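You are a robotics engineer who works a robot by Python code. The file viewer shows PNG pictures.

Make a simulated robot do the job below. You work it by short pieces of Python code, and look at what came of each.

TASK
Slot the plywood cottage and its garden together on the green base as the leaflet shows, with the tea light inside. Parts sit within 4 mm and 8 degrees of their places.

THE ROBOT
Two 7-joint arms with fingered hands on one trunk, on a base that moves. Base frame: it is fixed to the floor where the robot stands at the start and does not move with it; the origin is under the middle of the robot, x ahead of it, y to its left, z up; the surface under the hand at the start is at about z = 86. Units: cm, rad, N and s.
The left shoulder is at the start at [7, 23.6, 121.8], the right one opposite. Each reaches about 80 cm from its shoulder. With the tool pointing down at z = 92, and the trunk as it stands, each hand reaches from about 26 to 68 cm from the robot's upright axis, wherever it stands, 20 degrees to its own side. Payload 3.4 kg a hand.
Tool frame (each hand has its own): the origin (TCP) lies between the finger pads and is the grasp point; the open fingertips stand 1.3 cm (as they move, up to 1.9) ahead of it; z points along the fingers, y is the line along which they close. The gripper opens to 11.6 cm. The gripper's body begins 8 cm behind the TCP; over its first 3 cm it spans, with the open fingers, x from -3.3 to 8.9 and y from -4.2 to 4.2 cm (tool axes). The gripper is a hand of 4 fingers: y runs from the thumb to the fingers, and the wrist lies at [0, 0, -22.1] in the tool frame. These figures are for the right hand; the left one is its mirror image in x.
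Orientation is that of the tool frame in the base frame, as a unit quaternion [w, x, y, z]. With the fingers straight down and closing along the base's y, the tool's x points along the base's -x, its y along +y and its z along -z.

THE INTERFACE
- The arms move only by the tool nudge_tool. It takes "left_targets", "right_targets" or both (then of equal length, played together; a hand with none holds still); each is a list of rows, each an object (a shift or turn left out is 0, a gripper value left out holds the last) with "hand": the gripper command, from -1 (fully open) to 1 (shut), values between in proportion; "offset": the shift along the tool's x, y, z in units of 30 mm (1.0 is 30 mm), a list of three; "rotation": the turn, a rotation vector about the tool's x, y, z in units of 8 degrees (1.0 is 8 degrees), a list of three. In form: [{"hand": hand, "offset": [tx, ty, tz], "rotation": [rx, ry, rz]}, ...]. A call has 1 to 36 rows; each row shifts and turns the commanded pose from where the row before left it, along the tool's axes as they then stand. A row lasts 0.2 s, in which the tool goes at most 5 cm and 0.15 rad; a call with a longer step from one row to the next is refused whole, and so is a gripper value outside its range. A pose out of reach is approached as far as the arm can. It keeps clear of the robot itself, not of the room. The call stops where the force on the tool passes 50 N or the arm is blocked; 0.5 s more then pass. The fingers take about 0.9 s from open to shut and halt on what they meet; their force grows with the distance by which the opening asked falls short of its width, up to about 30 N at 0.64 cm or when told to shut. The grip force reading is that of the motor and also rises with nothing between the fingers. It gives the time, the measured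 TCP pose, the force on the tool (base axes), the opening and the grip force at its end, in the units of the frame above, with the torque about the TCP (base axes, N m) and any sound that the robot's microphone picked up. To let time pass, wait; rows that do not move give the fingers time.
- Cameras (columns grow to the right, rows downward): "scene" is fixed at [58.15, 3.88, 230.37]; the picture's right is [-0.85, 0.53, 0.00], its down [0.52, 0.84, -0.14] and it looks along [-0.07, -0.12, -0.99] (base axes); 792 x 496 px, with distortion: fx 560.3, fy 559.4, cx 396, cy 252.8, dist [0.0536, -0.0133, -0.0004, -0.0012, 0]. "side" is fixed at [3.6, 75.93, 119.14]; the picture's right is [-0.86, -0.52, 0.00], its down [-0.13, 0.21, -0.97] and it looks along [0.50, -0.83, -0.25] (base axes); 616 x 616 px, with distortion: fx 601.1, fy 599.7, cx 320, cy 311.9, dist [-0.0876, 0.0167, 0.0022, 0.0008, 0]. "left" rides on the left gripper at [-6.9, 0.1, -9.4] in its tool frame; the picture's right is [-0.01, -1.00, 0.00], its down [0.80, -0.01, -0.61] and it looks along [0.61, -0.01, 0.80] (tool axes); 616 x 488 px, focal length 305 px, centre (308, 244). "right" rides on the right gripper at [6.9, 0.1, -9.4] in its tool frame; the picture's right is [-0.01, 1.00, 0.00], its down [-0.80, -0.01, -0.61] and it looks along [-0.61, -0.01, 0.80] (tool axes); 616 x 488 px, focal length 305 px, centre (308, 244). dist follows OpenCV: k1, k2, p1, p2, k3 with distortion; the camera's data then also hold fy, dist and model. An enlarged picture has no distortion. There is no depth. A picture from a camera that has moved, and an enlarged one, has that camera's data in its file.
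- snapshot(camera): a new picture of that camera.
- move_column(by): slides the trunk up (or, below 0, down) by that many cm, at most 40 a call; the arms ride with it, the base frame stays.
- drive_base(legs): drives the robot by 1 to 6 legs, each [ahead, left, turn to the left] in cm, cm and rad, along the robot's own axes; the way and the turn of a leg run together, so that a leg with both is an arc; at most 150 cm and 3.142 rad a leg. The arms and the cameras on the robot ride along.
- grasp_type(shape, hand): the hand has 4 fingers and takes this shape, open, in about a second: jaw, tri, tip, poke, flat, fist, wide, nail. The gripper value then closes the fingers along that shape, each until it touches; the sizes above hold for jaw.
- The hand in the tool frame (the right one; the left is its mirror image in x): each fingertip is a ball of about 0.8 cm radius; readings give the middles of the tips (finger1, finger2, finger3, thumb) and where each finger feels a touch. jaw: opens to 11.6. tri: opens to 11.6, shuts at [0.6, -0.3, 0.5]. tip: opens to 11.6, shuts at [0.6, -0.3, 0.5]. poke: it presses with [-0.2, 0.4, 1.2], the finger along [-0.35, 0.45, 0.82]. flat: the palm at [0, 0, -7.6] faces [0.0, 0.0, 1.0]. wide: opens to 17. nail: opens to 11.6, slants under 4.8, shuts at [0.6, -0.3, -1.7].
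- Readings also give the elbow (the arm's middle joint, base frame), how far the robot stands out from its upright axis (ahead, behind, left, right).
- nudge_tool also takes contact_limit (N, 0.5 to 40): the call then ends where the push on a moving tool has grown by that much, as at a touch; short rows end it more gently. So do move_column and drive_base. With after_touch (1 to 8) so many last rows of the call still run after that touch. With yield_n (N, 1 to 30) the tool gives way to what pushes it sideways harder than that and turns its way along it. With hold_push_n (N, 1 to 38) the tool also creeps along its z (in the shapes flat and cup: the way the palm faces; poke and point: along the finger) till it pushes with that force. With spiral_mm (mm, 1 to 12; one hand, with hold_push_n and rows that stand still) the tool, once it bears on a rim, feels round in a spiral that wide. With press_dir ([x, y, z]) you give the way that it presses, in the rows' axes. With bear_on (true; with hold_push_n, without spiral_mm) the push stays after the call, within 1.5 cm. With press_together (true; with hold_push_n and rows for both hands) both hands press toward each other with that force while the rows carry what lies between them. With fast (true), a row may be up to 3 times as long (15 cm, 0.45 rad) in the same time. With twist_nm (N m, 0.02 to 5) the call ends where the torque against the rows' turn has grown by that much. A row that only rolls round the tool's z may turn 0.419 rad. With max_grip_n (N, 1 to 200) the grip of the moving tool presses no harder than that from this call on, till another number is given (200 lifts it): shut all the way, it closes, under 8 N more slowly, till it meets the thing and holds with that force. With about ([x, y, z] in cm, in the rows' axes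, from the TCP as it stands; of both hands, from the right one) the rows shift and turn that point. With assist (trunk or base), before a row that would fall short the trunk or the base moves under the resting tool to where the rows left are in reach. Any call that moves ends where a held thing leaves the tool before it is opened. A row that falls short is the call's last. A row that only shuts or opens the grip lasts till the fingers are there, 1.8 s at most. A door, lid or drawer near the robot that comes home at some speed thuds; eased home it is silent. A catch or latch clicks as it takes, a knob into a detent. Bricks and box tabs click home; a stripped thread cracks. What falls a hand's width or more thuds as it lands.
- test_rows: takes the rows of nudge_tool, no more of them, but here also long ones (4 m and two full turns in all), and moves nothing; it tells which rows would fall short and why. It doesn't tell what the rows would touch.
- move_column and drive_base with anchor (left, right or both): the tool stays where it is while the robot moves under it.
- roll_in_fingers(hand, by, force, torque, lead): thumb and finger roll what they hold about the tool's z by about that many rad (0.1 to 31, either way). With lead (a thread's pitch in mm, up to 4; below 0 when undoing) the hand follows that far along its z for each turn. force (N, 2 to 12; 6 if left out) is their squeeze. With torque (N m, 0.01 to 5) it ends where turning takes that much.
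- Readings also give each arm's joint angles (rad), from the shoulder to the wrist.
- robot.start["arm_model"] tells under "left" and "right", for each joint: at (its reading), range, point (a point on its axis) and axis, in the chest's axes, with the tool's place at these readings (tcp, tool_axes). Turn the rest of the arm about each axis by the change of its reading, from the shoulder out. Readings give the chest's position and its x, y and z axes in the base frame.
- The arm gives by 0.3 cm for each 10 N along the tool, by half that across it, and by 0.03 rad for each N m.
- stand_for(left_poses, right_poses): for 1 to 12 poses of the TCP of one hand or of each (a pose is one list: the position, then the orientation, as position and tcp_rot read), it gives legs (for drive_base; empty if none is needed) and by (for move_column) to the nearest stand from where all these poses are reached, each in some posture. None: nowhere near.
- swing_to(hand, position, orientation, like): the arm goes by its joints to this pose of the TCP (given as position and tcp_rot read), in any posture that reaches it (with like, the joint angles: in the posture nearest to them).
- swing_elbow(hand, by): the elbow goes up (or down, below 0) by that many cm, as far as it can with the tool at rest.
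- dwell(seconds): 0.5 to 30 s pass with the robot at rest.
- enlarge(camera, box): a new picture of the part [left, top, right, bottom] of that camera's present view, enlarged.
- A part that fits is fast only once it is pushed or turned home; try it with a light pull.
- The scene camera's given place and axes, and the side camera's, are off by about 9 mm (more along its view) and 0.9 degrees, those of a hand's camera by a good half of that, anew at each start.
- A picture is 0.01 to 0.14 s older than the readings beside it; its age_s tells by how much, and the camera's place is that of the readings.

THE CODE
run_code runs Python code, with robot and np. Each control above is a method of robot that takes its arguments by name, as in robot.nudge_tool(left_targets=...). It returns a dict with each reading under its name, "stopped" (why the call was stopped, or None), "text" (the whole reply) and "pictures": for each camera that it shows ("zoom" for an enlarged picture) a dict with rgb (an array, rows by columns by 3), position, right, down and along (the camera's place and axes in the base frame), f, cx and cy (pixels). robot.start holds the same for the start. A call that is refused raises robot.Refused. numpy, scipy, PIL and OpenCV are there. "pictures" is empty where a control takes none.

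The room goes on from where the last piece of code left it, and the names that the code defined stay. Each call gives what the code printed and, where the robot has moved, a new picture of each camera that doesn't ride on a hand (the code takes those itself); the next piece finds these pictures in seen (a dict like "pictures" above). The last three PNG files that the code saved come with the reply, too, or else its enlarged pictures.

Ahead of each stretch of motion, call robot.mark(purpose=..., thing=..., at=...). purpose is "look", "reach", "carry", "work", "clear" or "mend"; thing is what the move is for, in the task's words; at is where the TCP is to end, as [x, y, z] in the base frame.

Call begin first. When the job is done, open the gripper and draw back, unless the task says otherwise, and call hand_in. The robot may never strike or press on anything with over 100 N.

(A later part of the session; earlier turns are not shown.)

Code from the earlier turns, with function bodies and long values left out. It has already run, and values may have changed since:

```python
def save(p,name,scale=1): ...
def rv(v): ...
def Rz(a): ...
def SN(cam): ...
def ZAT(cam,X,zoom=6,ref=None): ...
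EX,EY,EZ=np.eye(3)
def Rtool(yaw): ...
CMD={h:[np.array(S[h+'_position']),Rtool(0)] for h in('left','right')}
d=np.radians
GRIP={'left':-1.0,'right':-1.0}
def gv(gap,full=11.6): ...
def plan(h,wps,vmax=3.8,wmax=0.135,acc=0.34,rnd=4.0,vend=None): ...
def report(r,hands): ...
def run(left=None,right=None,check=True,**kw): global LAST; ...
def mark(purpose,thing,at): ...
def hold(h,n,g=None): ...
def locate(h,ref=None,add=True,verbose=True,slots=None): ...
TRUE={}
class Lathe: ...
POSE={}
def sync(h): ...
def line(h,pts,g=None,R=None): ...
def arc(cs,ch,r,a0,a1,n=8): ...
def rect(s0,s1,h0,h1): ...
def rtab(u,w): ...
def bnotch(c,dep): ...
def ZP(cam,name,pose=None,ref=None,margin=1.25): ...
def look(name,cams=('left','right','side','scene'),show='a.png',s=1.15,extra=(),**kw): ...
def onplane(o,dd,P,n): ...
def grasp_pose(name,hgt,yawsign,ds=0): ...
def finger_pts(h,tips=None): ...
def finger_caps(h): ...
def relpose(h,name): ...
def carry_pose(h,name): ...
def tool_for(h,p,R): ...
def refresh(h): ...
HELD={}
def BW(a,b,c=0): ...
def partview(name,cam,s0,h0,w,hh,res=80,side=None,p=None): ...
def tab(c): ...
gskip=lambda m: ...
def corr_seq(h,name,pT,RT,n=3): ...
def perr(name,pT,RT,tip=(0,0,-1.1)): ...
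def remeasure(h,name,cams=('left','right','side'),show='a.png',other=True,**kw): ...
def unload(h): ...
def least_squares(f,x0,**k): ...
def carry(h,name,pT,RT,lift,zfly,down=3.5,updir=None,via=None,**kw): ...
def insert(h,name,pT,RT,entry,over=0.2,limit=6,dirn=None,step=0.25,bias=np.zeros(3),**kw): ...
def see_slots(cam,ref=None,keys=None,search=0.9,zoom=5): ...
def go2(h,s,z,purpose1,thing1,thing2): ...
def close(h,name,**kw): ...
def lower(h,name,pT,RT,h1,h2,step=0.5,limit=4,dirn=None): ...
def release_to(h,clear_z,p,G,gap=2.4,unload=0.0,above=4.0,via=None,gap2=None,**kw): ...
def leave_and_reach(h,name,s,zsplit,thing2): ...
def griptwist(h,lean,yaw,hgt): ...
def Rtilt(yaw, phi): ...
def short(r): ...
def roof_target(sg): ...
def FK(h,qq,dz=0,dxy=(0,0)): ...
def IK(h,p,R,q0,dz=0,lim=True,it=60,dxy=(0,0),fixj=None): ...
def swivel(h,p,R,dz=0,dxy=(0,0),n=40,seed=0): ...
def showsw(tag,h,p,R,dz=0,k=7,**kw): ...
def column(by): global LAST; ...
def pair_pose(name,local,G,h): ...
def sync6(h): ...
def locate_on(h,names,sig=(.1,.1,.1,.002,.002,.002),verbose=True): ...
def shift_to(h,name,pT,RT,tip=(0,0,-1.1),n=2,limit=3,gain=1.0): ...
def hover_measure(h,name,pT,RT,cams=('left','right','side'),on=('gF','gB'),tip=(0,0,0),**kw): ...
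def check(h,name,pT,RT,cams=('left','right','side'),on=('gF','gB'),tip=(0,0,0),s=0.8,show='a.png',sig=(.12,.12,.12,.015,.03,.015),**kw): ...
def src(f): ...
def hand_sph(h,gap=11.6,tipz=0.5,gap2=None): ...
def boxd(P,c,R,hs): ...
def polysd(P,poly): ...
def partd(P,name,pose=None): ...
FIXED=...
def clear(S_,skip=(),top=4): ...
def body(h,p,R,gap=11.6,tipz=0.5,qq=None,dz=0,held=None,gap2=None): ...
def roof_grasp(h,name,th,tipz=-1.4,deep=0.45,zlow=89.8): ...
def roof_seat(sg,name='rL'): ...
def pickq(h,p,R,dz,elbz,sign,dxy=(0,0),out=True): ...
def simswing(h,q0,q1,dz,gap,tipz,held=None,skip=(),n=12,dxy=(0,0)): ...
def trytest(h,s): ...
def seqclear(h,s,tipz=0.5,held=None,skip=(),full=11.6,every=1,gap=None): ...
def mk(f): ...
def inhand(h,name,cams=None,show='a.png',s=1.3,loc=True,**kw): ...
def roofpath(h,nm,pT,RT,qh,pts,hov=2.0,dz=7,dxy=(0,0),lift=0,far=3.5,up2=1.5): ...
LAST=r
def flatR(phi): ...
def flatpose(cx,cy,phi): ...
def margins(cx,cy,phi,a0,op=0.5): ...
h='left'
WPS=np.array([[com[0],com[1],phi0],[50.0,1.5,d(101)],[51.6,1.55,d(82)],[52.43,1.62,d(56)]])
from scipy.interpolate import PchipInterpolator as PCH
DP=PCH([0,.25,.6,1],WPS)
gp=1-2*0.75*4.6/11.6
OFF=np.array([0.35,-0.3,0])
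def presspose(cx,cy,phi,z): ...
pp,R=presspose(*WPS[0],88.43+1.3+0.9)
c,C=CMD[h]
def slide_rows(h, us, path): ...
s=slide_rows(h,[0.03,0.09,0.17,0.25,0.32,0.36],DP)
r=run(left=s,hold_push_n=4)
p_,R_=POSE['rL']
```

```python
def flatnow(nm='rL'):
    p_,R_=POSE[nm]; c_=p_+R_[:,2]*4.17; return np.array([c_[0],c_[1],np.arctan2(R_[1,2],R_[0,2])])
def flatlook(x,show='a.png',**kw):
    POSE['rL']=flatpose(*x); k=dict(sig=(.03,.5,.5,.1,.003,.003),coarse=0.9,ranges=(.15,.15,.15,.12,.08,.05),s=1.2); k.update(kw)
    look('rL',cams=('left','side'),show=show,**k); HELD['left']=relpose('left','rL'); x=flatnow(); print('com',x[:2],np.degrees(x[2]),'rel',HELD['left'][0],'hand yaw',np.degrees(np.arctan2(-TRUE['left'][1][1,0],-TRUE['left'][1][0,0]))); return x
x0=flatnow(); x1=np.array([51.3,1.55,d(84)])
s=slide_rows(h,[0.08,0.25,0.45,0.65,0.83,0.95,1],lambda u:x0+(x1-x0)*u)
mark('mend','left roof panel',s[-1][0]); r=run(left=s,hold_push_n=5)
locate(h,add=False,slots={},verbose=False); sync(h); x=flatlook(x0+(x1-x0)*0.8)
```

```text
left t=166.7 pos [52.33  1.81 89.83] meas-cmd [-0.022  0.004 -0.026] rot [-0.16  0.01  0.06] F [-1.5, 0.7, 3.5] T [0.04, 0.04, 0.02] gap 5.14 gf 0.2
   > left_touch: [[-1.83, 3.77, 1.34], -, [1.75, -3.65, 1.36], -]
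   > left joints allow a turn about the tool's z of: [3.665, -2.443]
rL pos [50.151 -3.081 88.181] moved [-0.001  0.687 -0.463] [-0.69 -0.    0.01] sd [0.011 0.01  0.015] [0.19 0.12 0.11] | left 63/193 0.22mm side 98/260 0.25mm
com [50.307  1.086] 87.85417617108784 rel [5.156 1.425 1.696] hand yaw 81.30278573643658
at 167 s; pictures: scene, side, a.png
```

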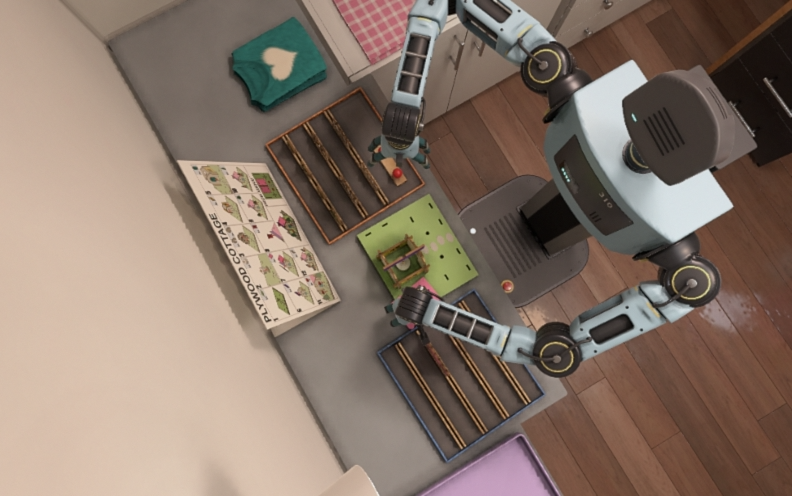

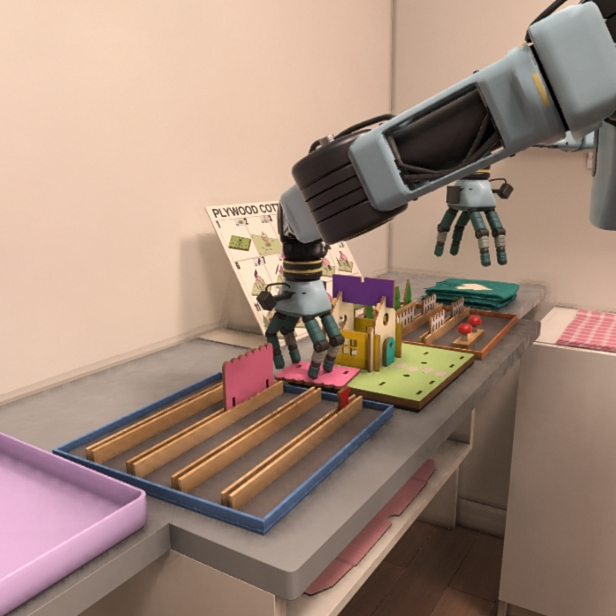

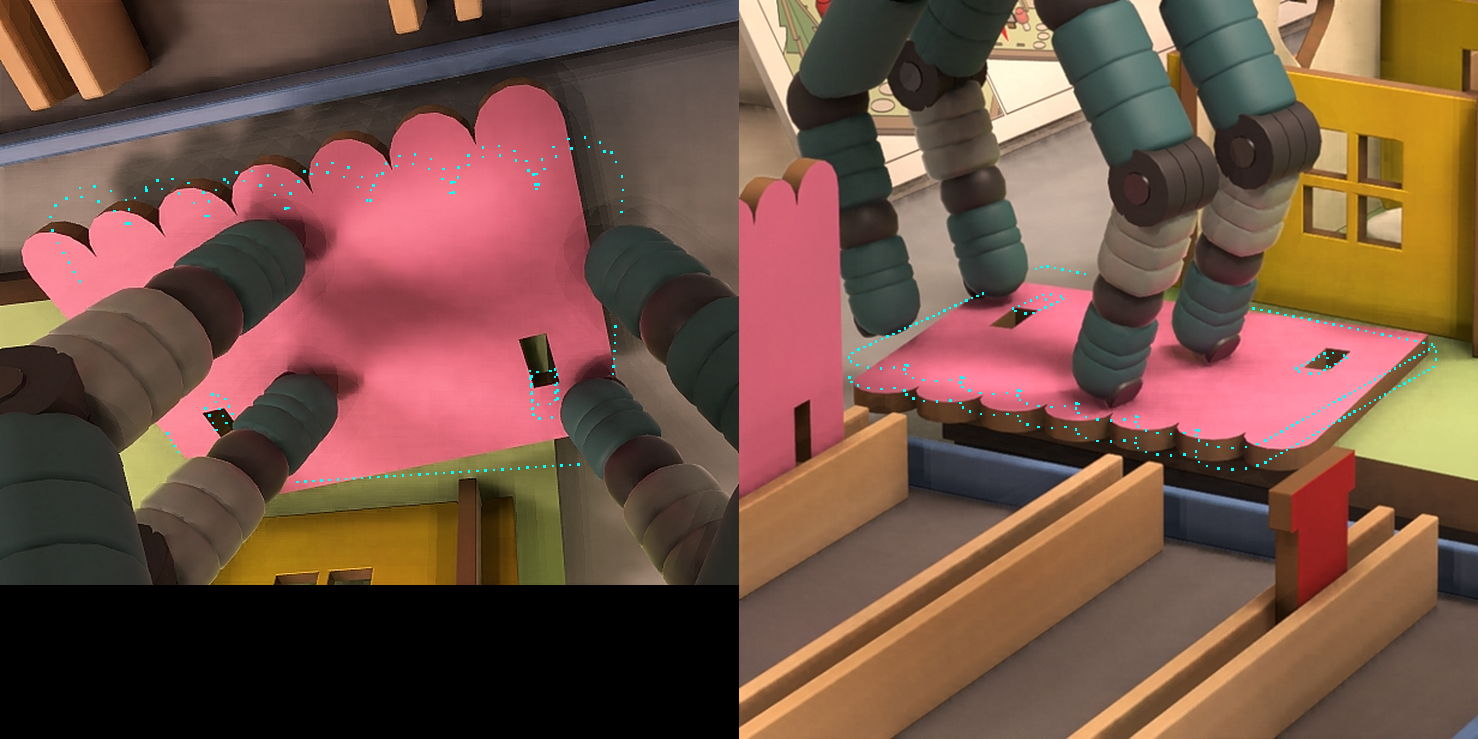

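```python
x=flatlook(np.array([50.0,1.3,d(97)]),coarse=0.6)
for a0 in(3.3,):
    t_,R_=POSE['rL']; Bc=np.array([t_+R_@np.array([0,sy*6.4,a]) for sy in(-1,1) for a in(a0,a0+3.8)]); print(Bc.round(2),boxd(Bc,*FIXED['base']).round(2))
# highest-resolution look at a nail
save(ZAT('side',TRUE[h][0]+TRUE[h][1]@np.array([-1.9,3.4,0.5]),6),'b.png',1.5)
```

```text
rL pos [50.61  -2.708 88.203] moved [-0.02   0.012  0.115] [-1.74  0.05  0.09] sd [0.011 0.009 0.011] [0.14 0.13 0.1 ] | left 162/188 0.16mm side 213/270 0.09mm
com [49.976  1.413] 98.73820970550696 rel [4.718 1.028 1.672] hand yaw 81.30278573643658
[[56.43  1.53 88.19]
 [55.86  5.28 88.19]
 [43.78 -0.42 88.21]
 [43.21  3.34 88.21]] [2.06 2.5  0.28 0.28]
at 167 s; pictures: a.png, b.png
```

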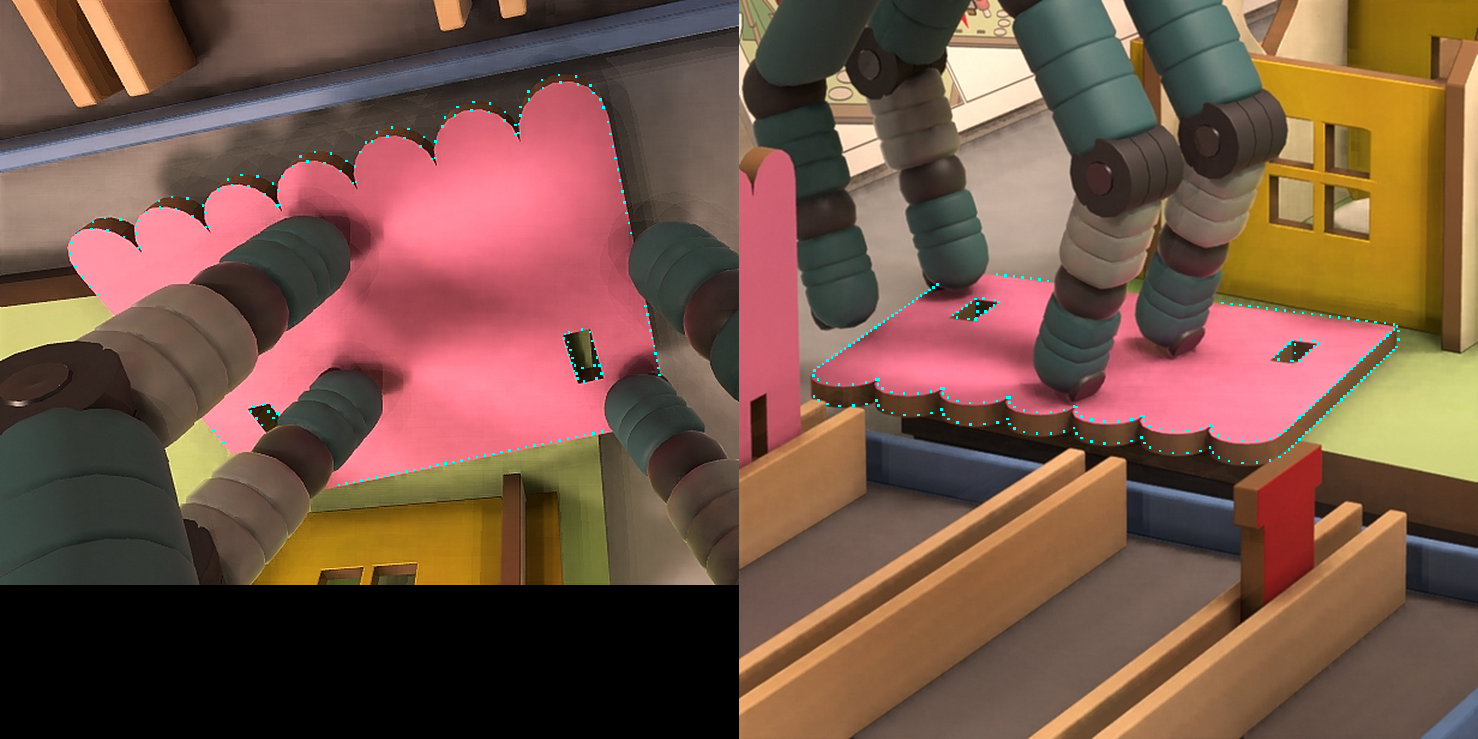

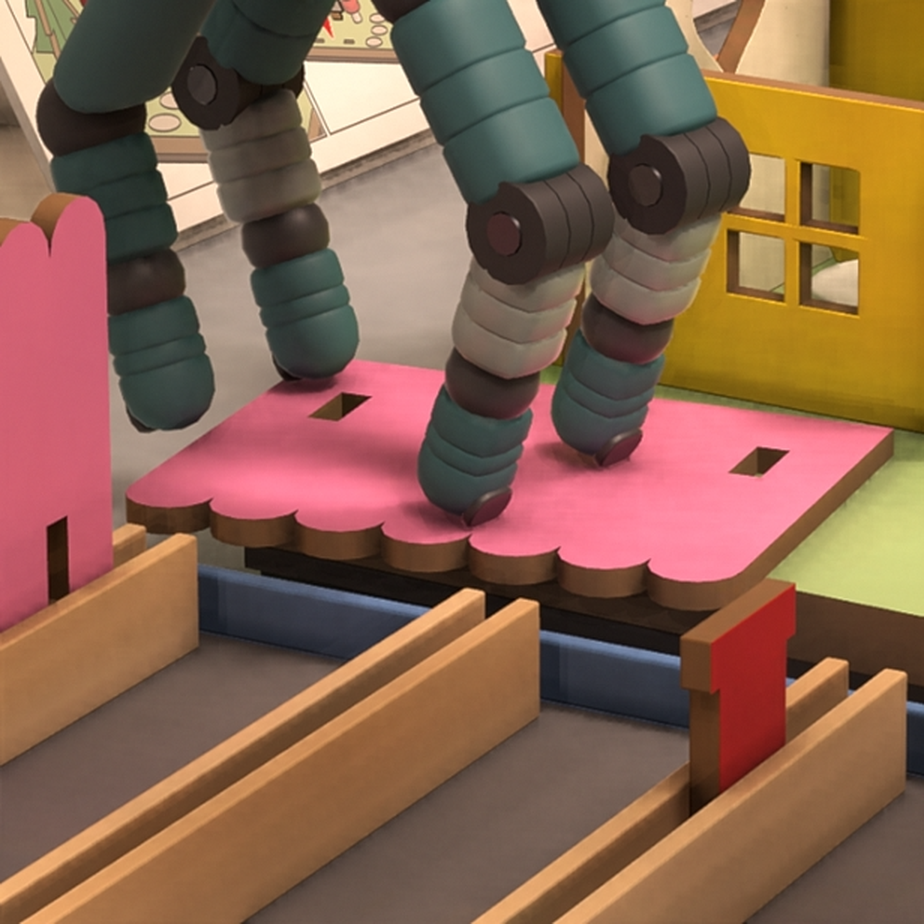

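```python
def edge_pose(nm,a0,hn,hf,tipz=0.45):
    """left hand over a flat plate: pairs at along a0, a0+3.8; ball centres hn / hf above the mid-plane at the near / far edge"""
    t_,R_=POSE[nm]; ph=np.arctan2(R_[1,2],R_[0,2]); t_=np.r_[t_[:2],88.18]; R_=flatR(ph)
    G=Rz(ph)@rv([np.arctan2(hn-hf,12.8),0,0])@Rtool(0)
    return t_+R_[:,2]*(a0+1.9)+EZ*(hn+hf)/2-G[:,2]*tipz,G
pg,G=edge_pose('rL',3.2,0.62,0.1); print(pg,[(pg+G@np.array([0,y,0.45])).round(2) for y in(-6.4,6.4)])
c,C=CMD[h]; gO=gv(12.6,17)
s=plan(h,[(c+EZ*1.3,C,GRIP[h]),(pg+EZ*1.9,G,gO),(pg+EZ*1.3,G,gO)],rnd=1,vmax=1.5)
print(min(clear(body(h,p_,R_,(1-g)/2*17),skip=('rL',))[0] for p_,R_,g in s))
mark('mend','left roof panel',s[-1][0]); r=run(left=s); print(r['left_fingertips'])
locate(h,add=False,slots={}); x=flatlook(x,coarse=0.3)
```

```text
[49.853  2.335 88.99 ] [array([56.16,  3.3 , 88.28]), array([43.51,  1.36, 88.8 ])]
(0.82, 'base', 'distal')
left t=168.7 pos [49.87  2.37 90.11] meas-cmd [ 0.017  0.035 -0.18 ] rot [ 0.02 -0.05  0.02] F [-0.6, -0.5, 0.4] T [0.03, 0.03, -0.03] gap 12.56 gf 0.1
   > left joints allow a turn about the tool's z of: [4.189, -2.269]
[[-1.85, 7.06, 0.12], [1.86, 7.09, 0.14], [1.91, -7.03, 0.17], [-1.88, -7.06, 0.19]]
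left located with [] cost 0.0 tcp [49.911  2.424 90.165] vs est [0. 0. 0.] vs cmd [ 0.058  0.089 -0.125] [-0.05 -0.04 -0.04]
rL pos [50.602 -2.7   88.215] moved [-0.021  0.01   0.01 ] [-0.05  0.19  0.07] sd [0.011 0.01  0.013] [0.15 0.13 0.1 ] | left 229/271 0.24mm side 213/246 0.19mm
com [49.965  1.422] 98.78521126572176 rel [5.168 0.013 1.957] hand yaw 98.69790632790811
at 169 s; pictures: scene, side, a.png
```

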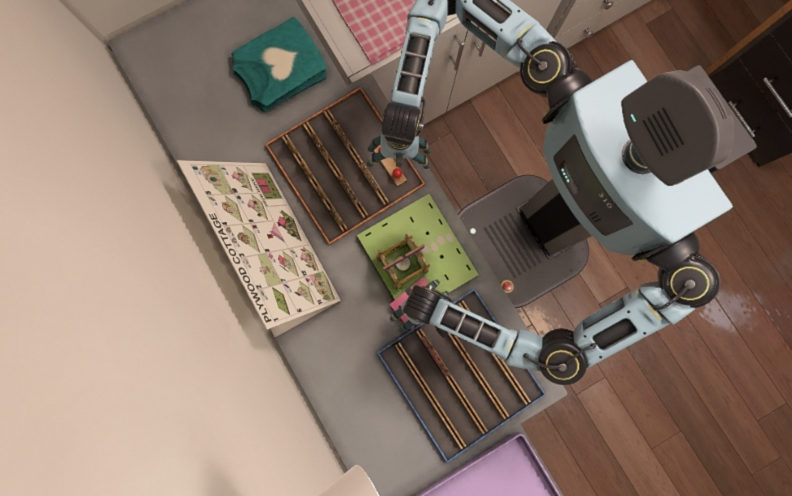

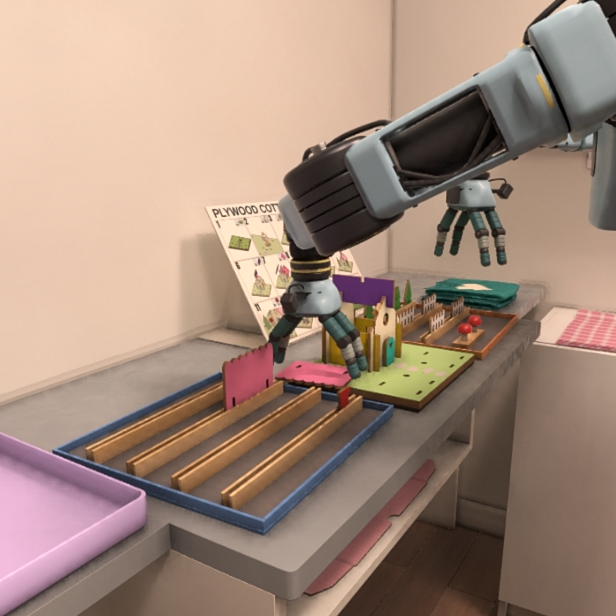

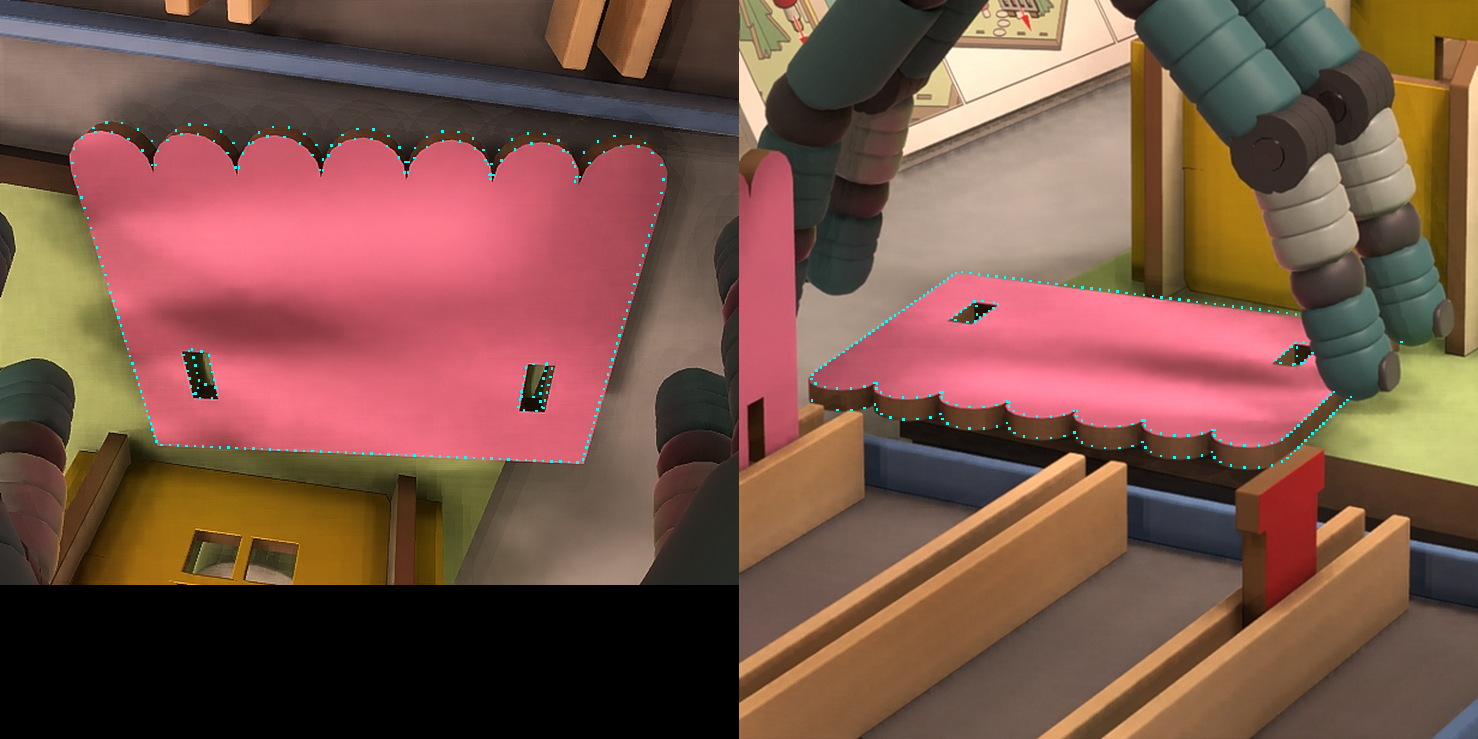

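```python
c,C=CMD[h]; e=c-TRUE[h][0]; e[2]*=0.5
tgt=pg+e; s=[(c+(tgt-c)*u,G,gv(g_,17)) for u,g_ in((0.4,12.4),(0.8,12.2),(1,12.0))]
mark('mend','left roof panel',tgt); r=run(left=s,contact_limit=4)
locate(h,add=False,slots={}); t,T=TRUE[h]; print([(t+T@np.array(tp)).round(2) for tp in r['left_fingertips']])
x=flatlook(x,coarse=0.3)
def ballrel(h,nm):
    t,T=TRUE[h]; print('balls in panel frame',[(POSE[nm][1].T@(t+T@np.array(tp)-POSE[nm][0])).round(2).tolist() for tp in LAST[h+'_fingertips']])
ballrel(h,'rL')
```

```text
left t=170.0 pos [49.98  2.23 88.68] meas-cmd [ 0.185 -0.017 -0.372] rot [ 0.    0.11 -0.14] F [0.8, -0.3, 0.2] T [-0.01, 0.02, 0.03] gap 11.95 gf 0.0
   > left joints allow a turn about the tool's z of: [4.014, -2.269]
left located with [] cost 0.0 tcp [50.003  2.236 88.786] vs est [0. 0. 0.] vs cmd [ 0.207 -0.01  -0.266] [-0.08  0.1  -0.06]
[array([42.92,  3.07, 88.71]), array([43.51, -0.68, 88.79]), array([56.98,  1.4 , 88.12]), array([56.23,  5.09, 88.1 ])]
rL pos [50.681 -2.683 88.158] moved [ 0.025 -0.072  0.004] [-0.11  0.04  0.01] sd [0.008 0.008 0.011] [0.12 0.09 0.1 ] | left 258/262 0.05mm side 201/204 0.08mm
com [50.036  1.437] 98.89991616539344 rel [4.965 0.044 0.636] hand yaw 98.67480242267962
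balls in panel frame [[-0.55, 6.78, 6.88], [-0.63, 6.77, 3.09], [0.04, -6.85, 3.06], [0.05, -6.69, 6.82]]
at 170 s; pictures: scene, side, a.png
```

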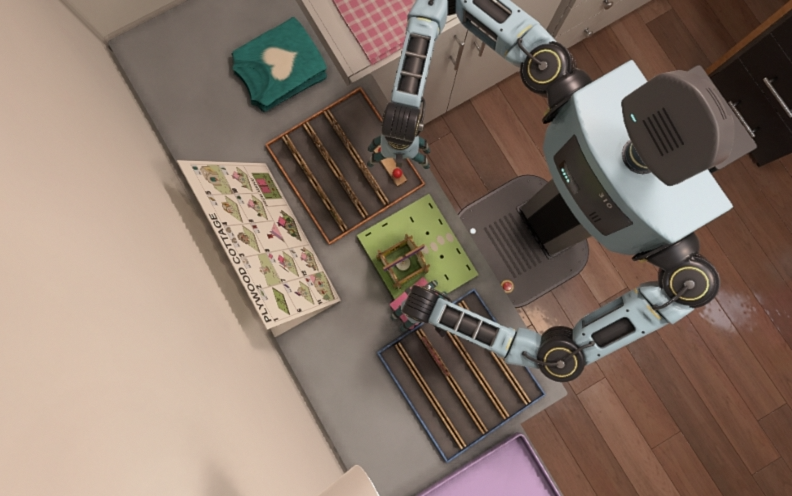

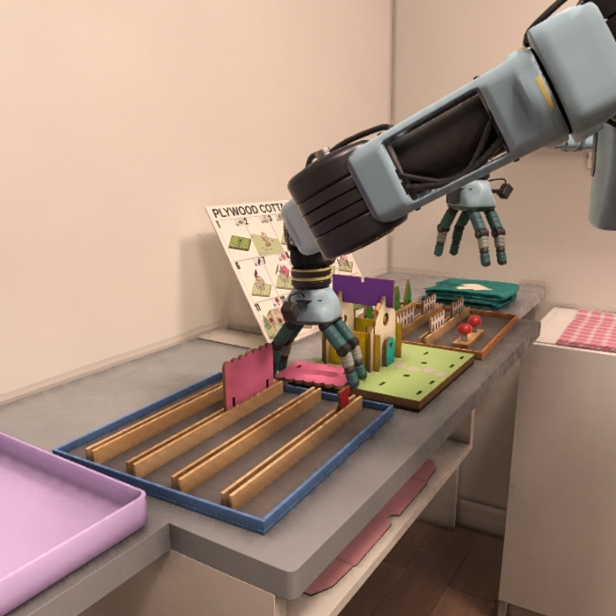

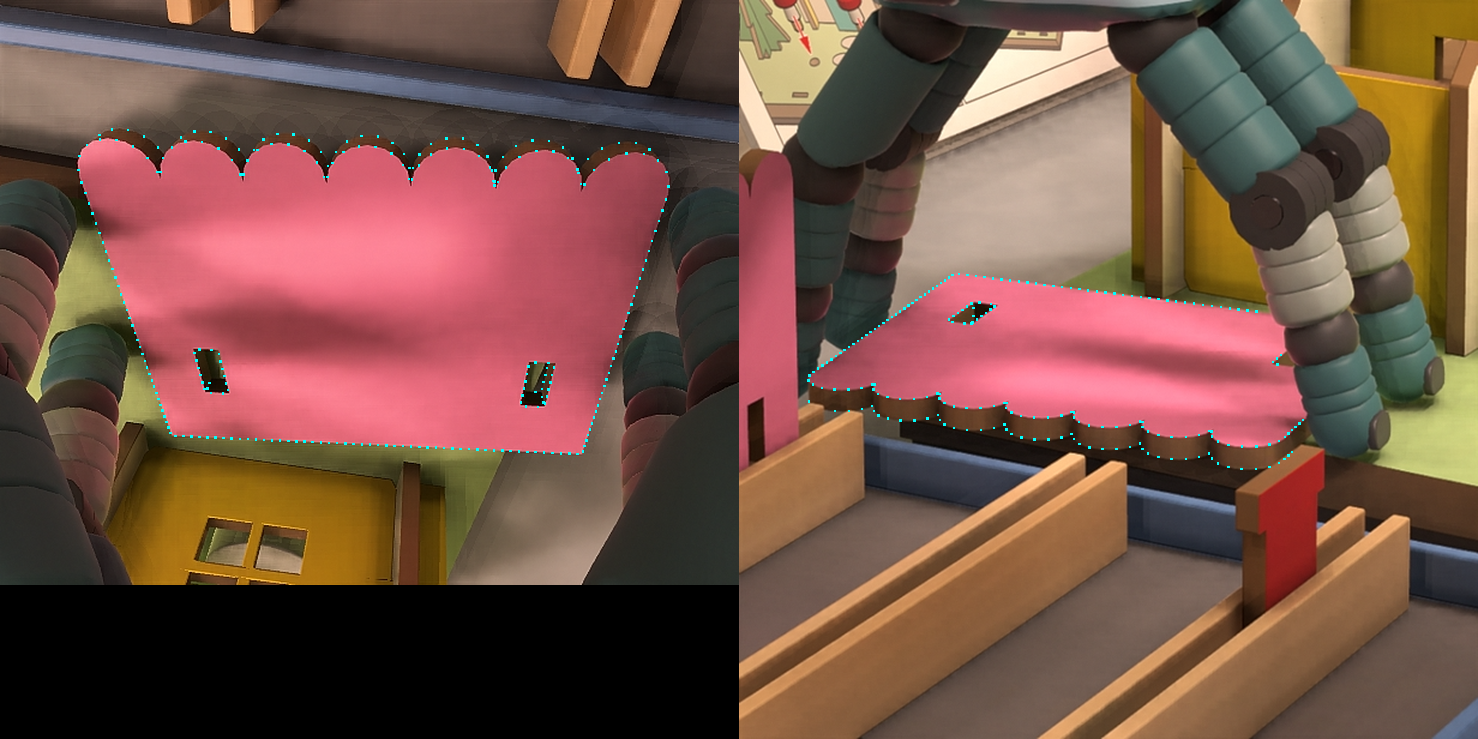

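```python
c,C=CMD[h]; mark('mend','left roof panel',c)
r=run(left=[(c+EZ*0.08,C,gv(11.6,17)),(c+EZ*0.08,C,1.0)],max_grip_n=5)
if r['left_gripper_force']<3: r=run(left=hold(h,1,1.0))
locate(h,add=False,slots={}); x=flatlook(x,coarse=0.3,sig=(.1,.3,.3,.03,.02,.02)); ballrel(h,'rL'); print(r['left_fingertips'])
```

```text
left t=170.7 pos [49.91  2.35 88.9 ] meas-cmd [ 0.115  0.103 -0.232] rot [-0.24  0.17 -0.14] F [-0.2, -0.1, 2.6] T [0.0, 0.16, 0.02] gap 11.28 gf 4.9
   > left_touch: [[-1.85, 5.9, 0.83], [1.86, 5.87, 0.81], [1.98, -5.45, 0.25], [-1.93, -5.35, 0.15]]
   > left joints allow a turn about the tool's z of: [4.014, -2.269]
left located with [] cost 0.0 tcp [49.887  2.362 88.97 ] vs est [0. 0. 0.] vs cmd [ 0.092  0.116 -0.162] [-0.25  0.24 -0.13]
rL pos [50.409 -2.626 88.253] moved [-0.044  0.241  0.098] [0.25 0.4  0.05] sd [0.01  0.01  0.013] [0.13 0.12 0.14] | left 240/245 0.13mm side 175/178 0.12mm
com [49.782  1.496] 98.65254335200096 rel [5.008 0.197 0.746] hand yaw 98.60730627019012
balls in panel frame [[-0.49, 6.26, 6.91], [-0.5, 6.19, 3.18], [0.09, -6.29, 3.08], [0.06, -6.28, 6.9]]
[[-1.9, 6.48, 0.56], [1.83, 6.4, 0.53], [1.92, -6.09, 0.56], [-1.9, -6.08, 0.55]]
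at 171 s; pictures: scene, side, a.png
```

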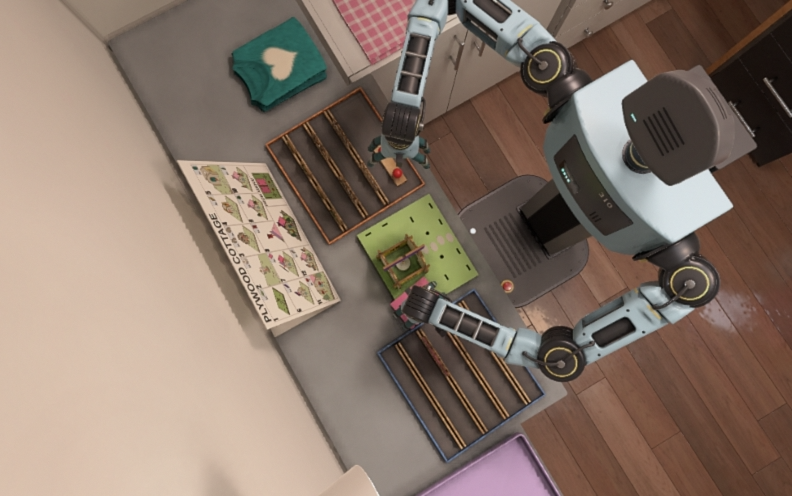

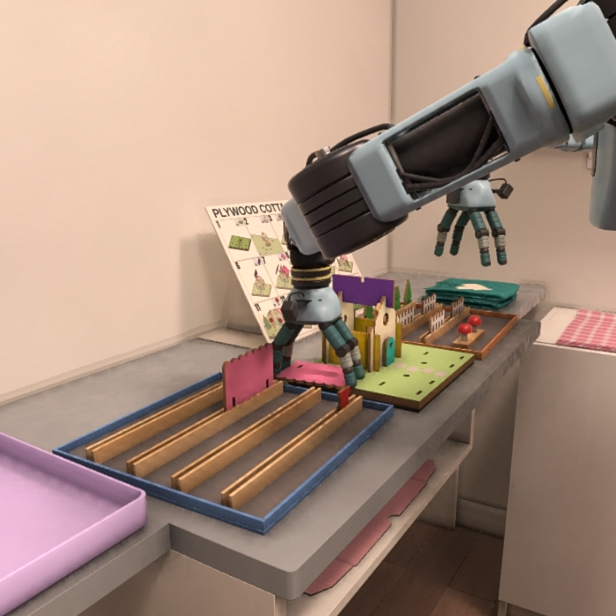

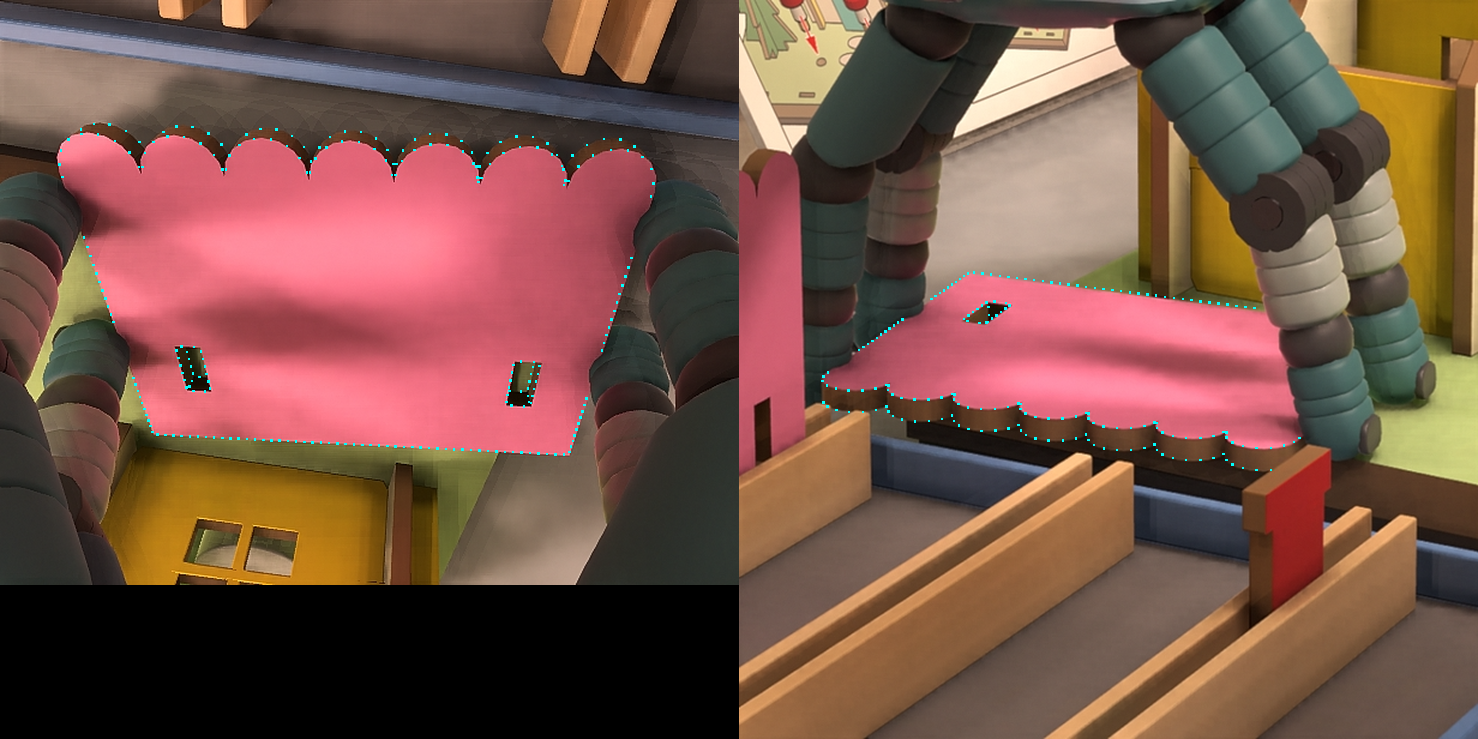

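```python
sync6(h); CMD[h][0]=CMD[h][0]+EZ*0.05; c,C=CMD[h]; HELD[h]=relpose(h,'rL')
x0=flatnow(); DP=PCH([0,.5,1],np.array([x0,[51.7,1.55,d(83)],[52.43,1.64,d(56)]]))
w=[(c+EZ*0.9,C,None)]+[(p_+EZ*0.9,R_,None) for p_,R_,g in slide_rows(h,[0.25,0.5,0.75,1],DP)]
s=plan(h,w,rnd=0.5,vmax=1.0,wmax=0.11)
print(len(s),min(clear(body(h,p_,R_,11.0,0.55,held='rL'),skip=('rL','base'))[0] for p_,R_,g in s[2:]))
mark('mend','left roof panel',s[-1][0]); r=run(left=s); print(r['left_fingertips'])
inhand(h,'rL',cams=('left',)); ballrel(h,'rL'); print(flatnow(),POSE['rL'][0]); save(ZAT('side',POSE['rL'][0]+POSE['rL'][1][:,2]*4,4),'b.png',1.5)
```

```text
12 (0.55, 'gB', 'held')
left t=172.1 pos [50.85  2.42 89.7 ] meas-cmd [-2.244  0.214 -0.22 ] rot [ 0.29 -0.09 37.69] F [-0.6, 0.1, 0.4] T [0.02, 0.01, 0.0] gap 10.78 gf 5.3
STOPPED: stopped in row 5 (left hand): the held thing left the tool; the commanded pose is now the measured one
   > left joints allow a turn about the tool's z of: [4.014, -2.094]
   > stopped in row 5 (left hand): the held thing left the tool; the commanded pose is now the measured one
[[-1.93, 5.51, 0.8], [1.95, 5.36, 0.8], [1.94, -5.29, 0.78], [-1.91, -5.58, 0.56]]
rL pos [50.935 -2.424 89.386] moved [-0.343 -0.071  0.165] [ 0.08  0.15 -0.77] sd [0.027 0.017 0.02 ] [0.21 0.27 0.41] | left 75/203 0.21mm
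t=172.1 in-hand change of centre [-0.166 -0.057 -0.343] deg [0.77 0.15 0.08] centre [-0.36  0.14  0.42] normal [ 0.006 -0.058  0.998]
balls in panel frame [[0.06, 5.38, 6.77], [0.09, 5.23, 2.89], [0.69, -5.4, 2.91], [0.46, -5.7, 6.76]]
[50.662  1.737  1.636] [50.935 -2.424 89.386]
at 174 s; pictures: scene, side, a.png, b.png
```

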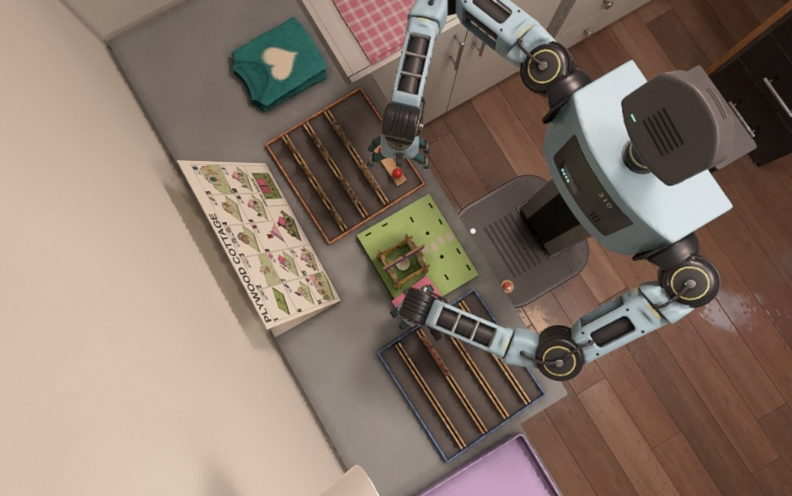

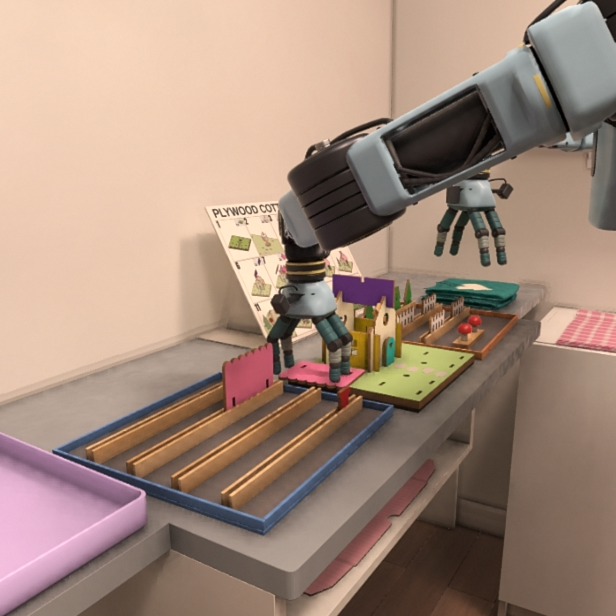

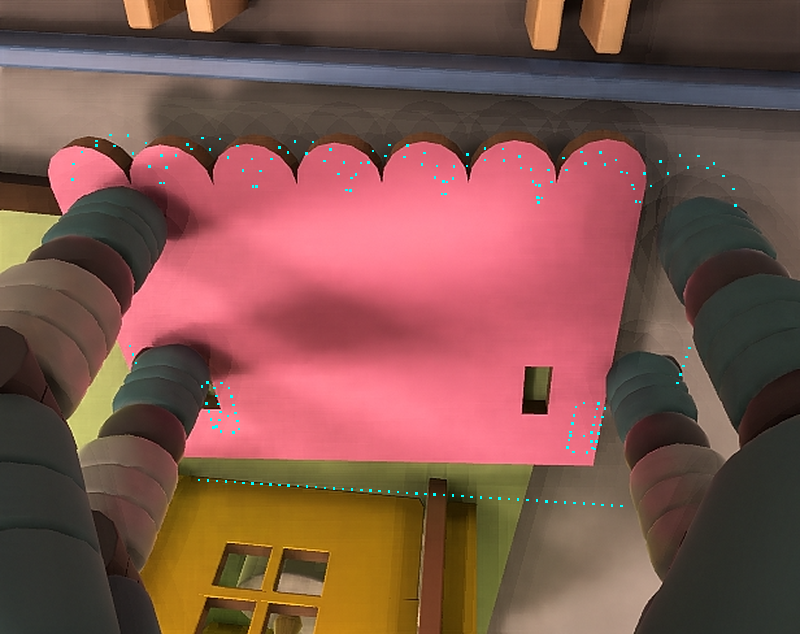

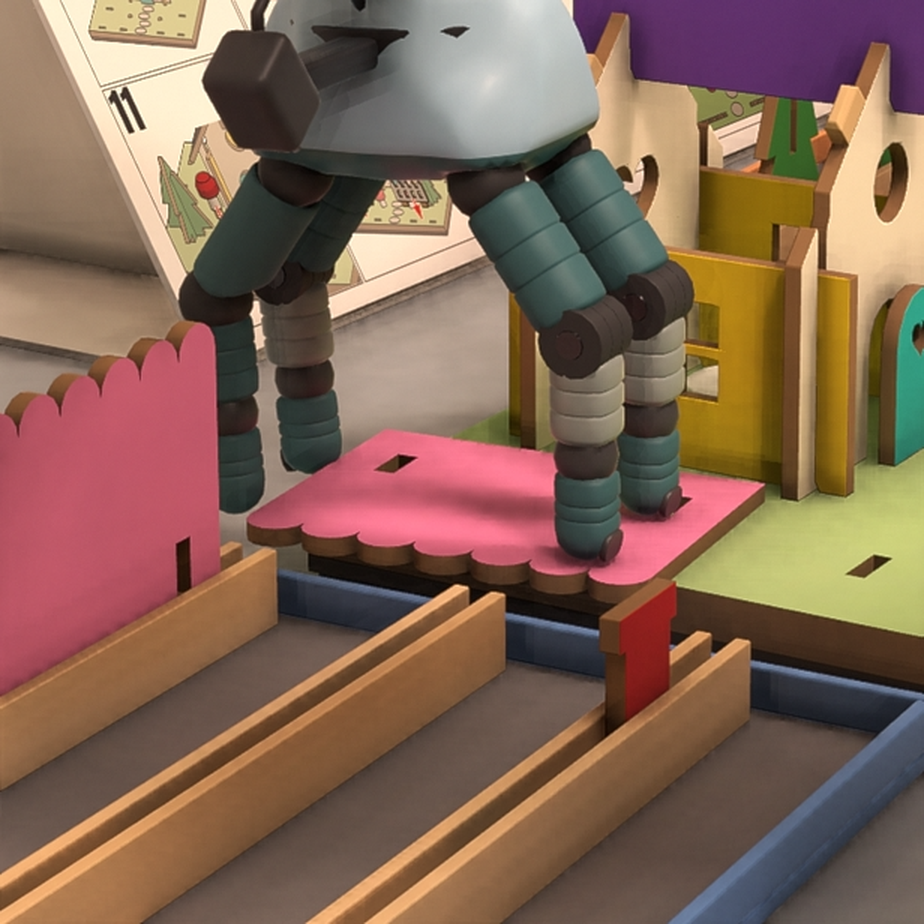

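```python
r=robot.dwell(seconds=0.5); LAST=r; report(r,['left']); print(r['left_fingertips'])
locate(h,add=False,slots={},verbose=False); sync6(h); print(TRUE[h][0])
x=flatlook(np.array([49.8,1.5,d(97)]),coarse=0.9); save(ZAT('side',np.array([50,2,89.]),4),'b.png',1.5)
```

```text
left t=175.7 pos [50.82  2.38 89.58] meas-cmd [-2.274  0.174 -0.34 ] rot [ 0.24  0.01 38.02] F [0.2, 0.0, -0.1] T [0.01, 0.0, -0.04] gap 3.33 gf 5.1
   > left_mean force: [0.23, 0.38, 0.37]
   > right_mean force: [-0.41, -0.2, -0.35]
[[-1.97, 2.11, 0.26], [1.92, 1.98, 0.36], [1.95, -1.95, 0.34], [-1.84, -2.22, 0.29]]
[50.762  2.362 89.742]
rL pos [49.291 -2.821 88.182] moved [ 0.007  0.914 -0.058] [ 1.59  0.13 -0.04] sd [0.014 0.017 0.015] [0.25 0.13 0.15] | left 58/148 0.21mm side 84/213 0.22mm
com [48.898  1.33 ] 95.40677422604197 rel [5.069 1.751 1.644] hand yaw 93.97389835151897
at 176 s; pictures: scene, side, a.png, b.png
```

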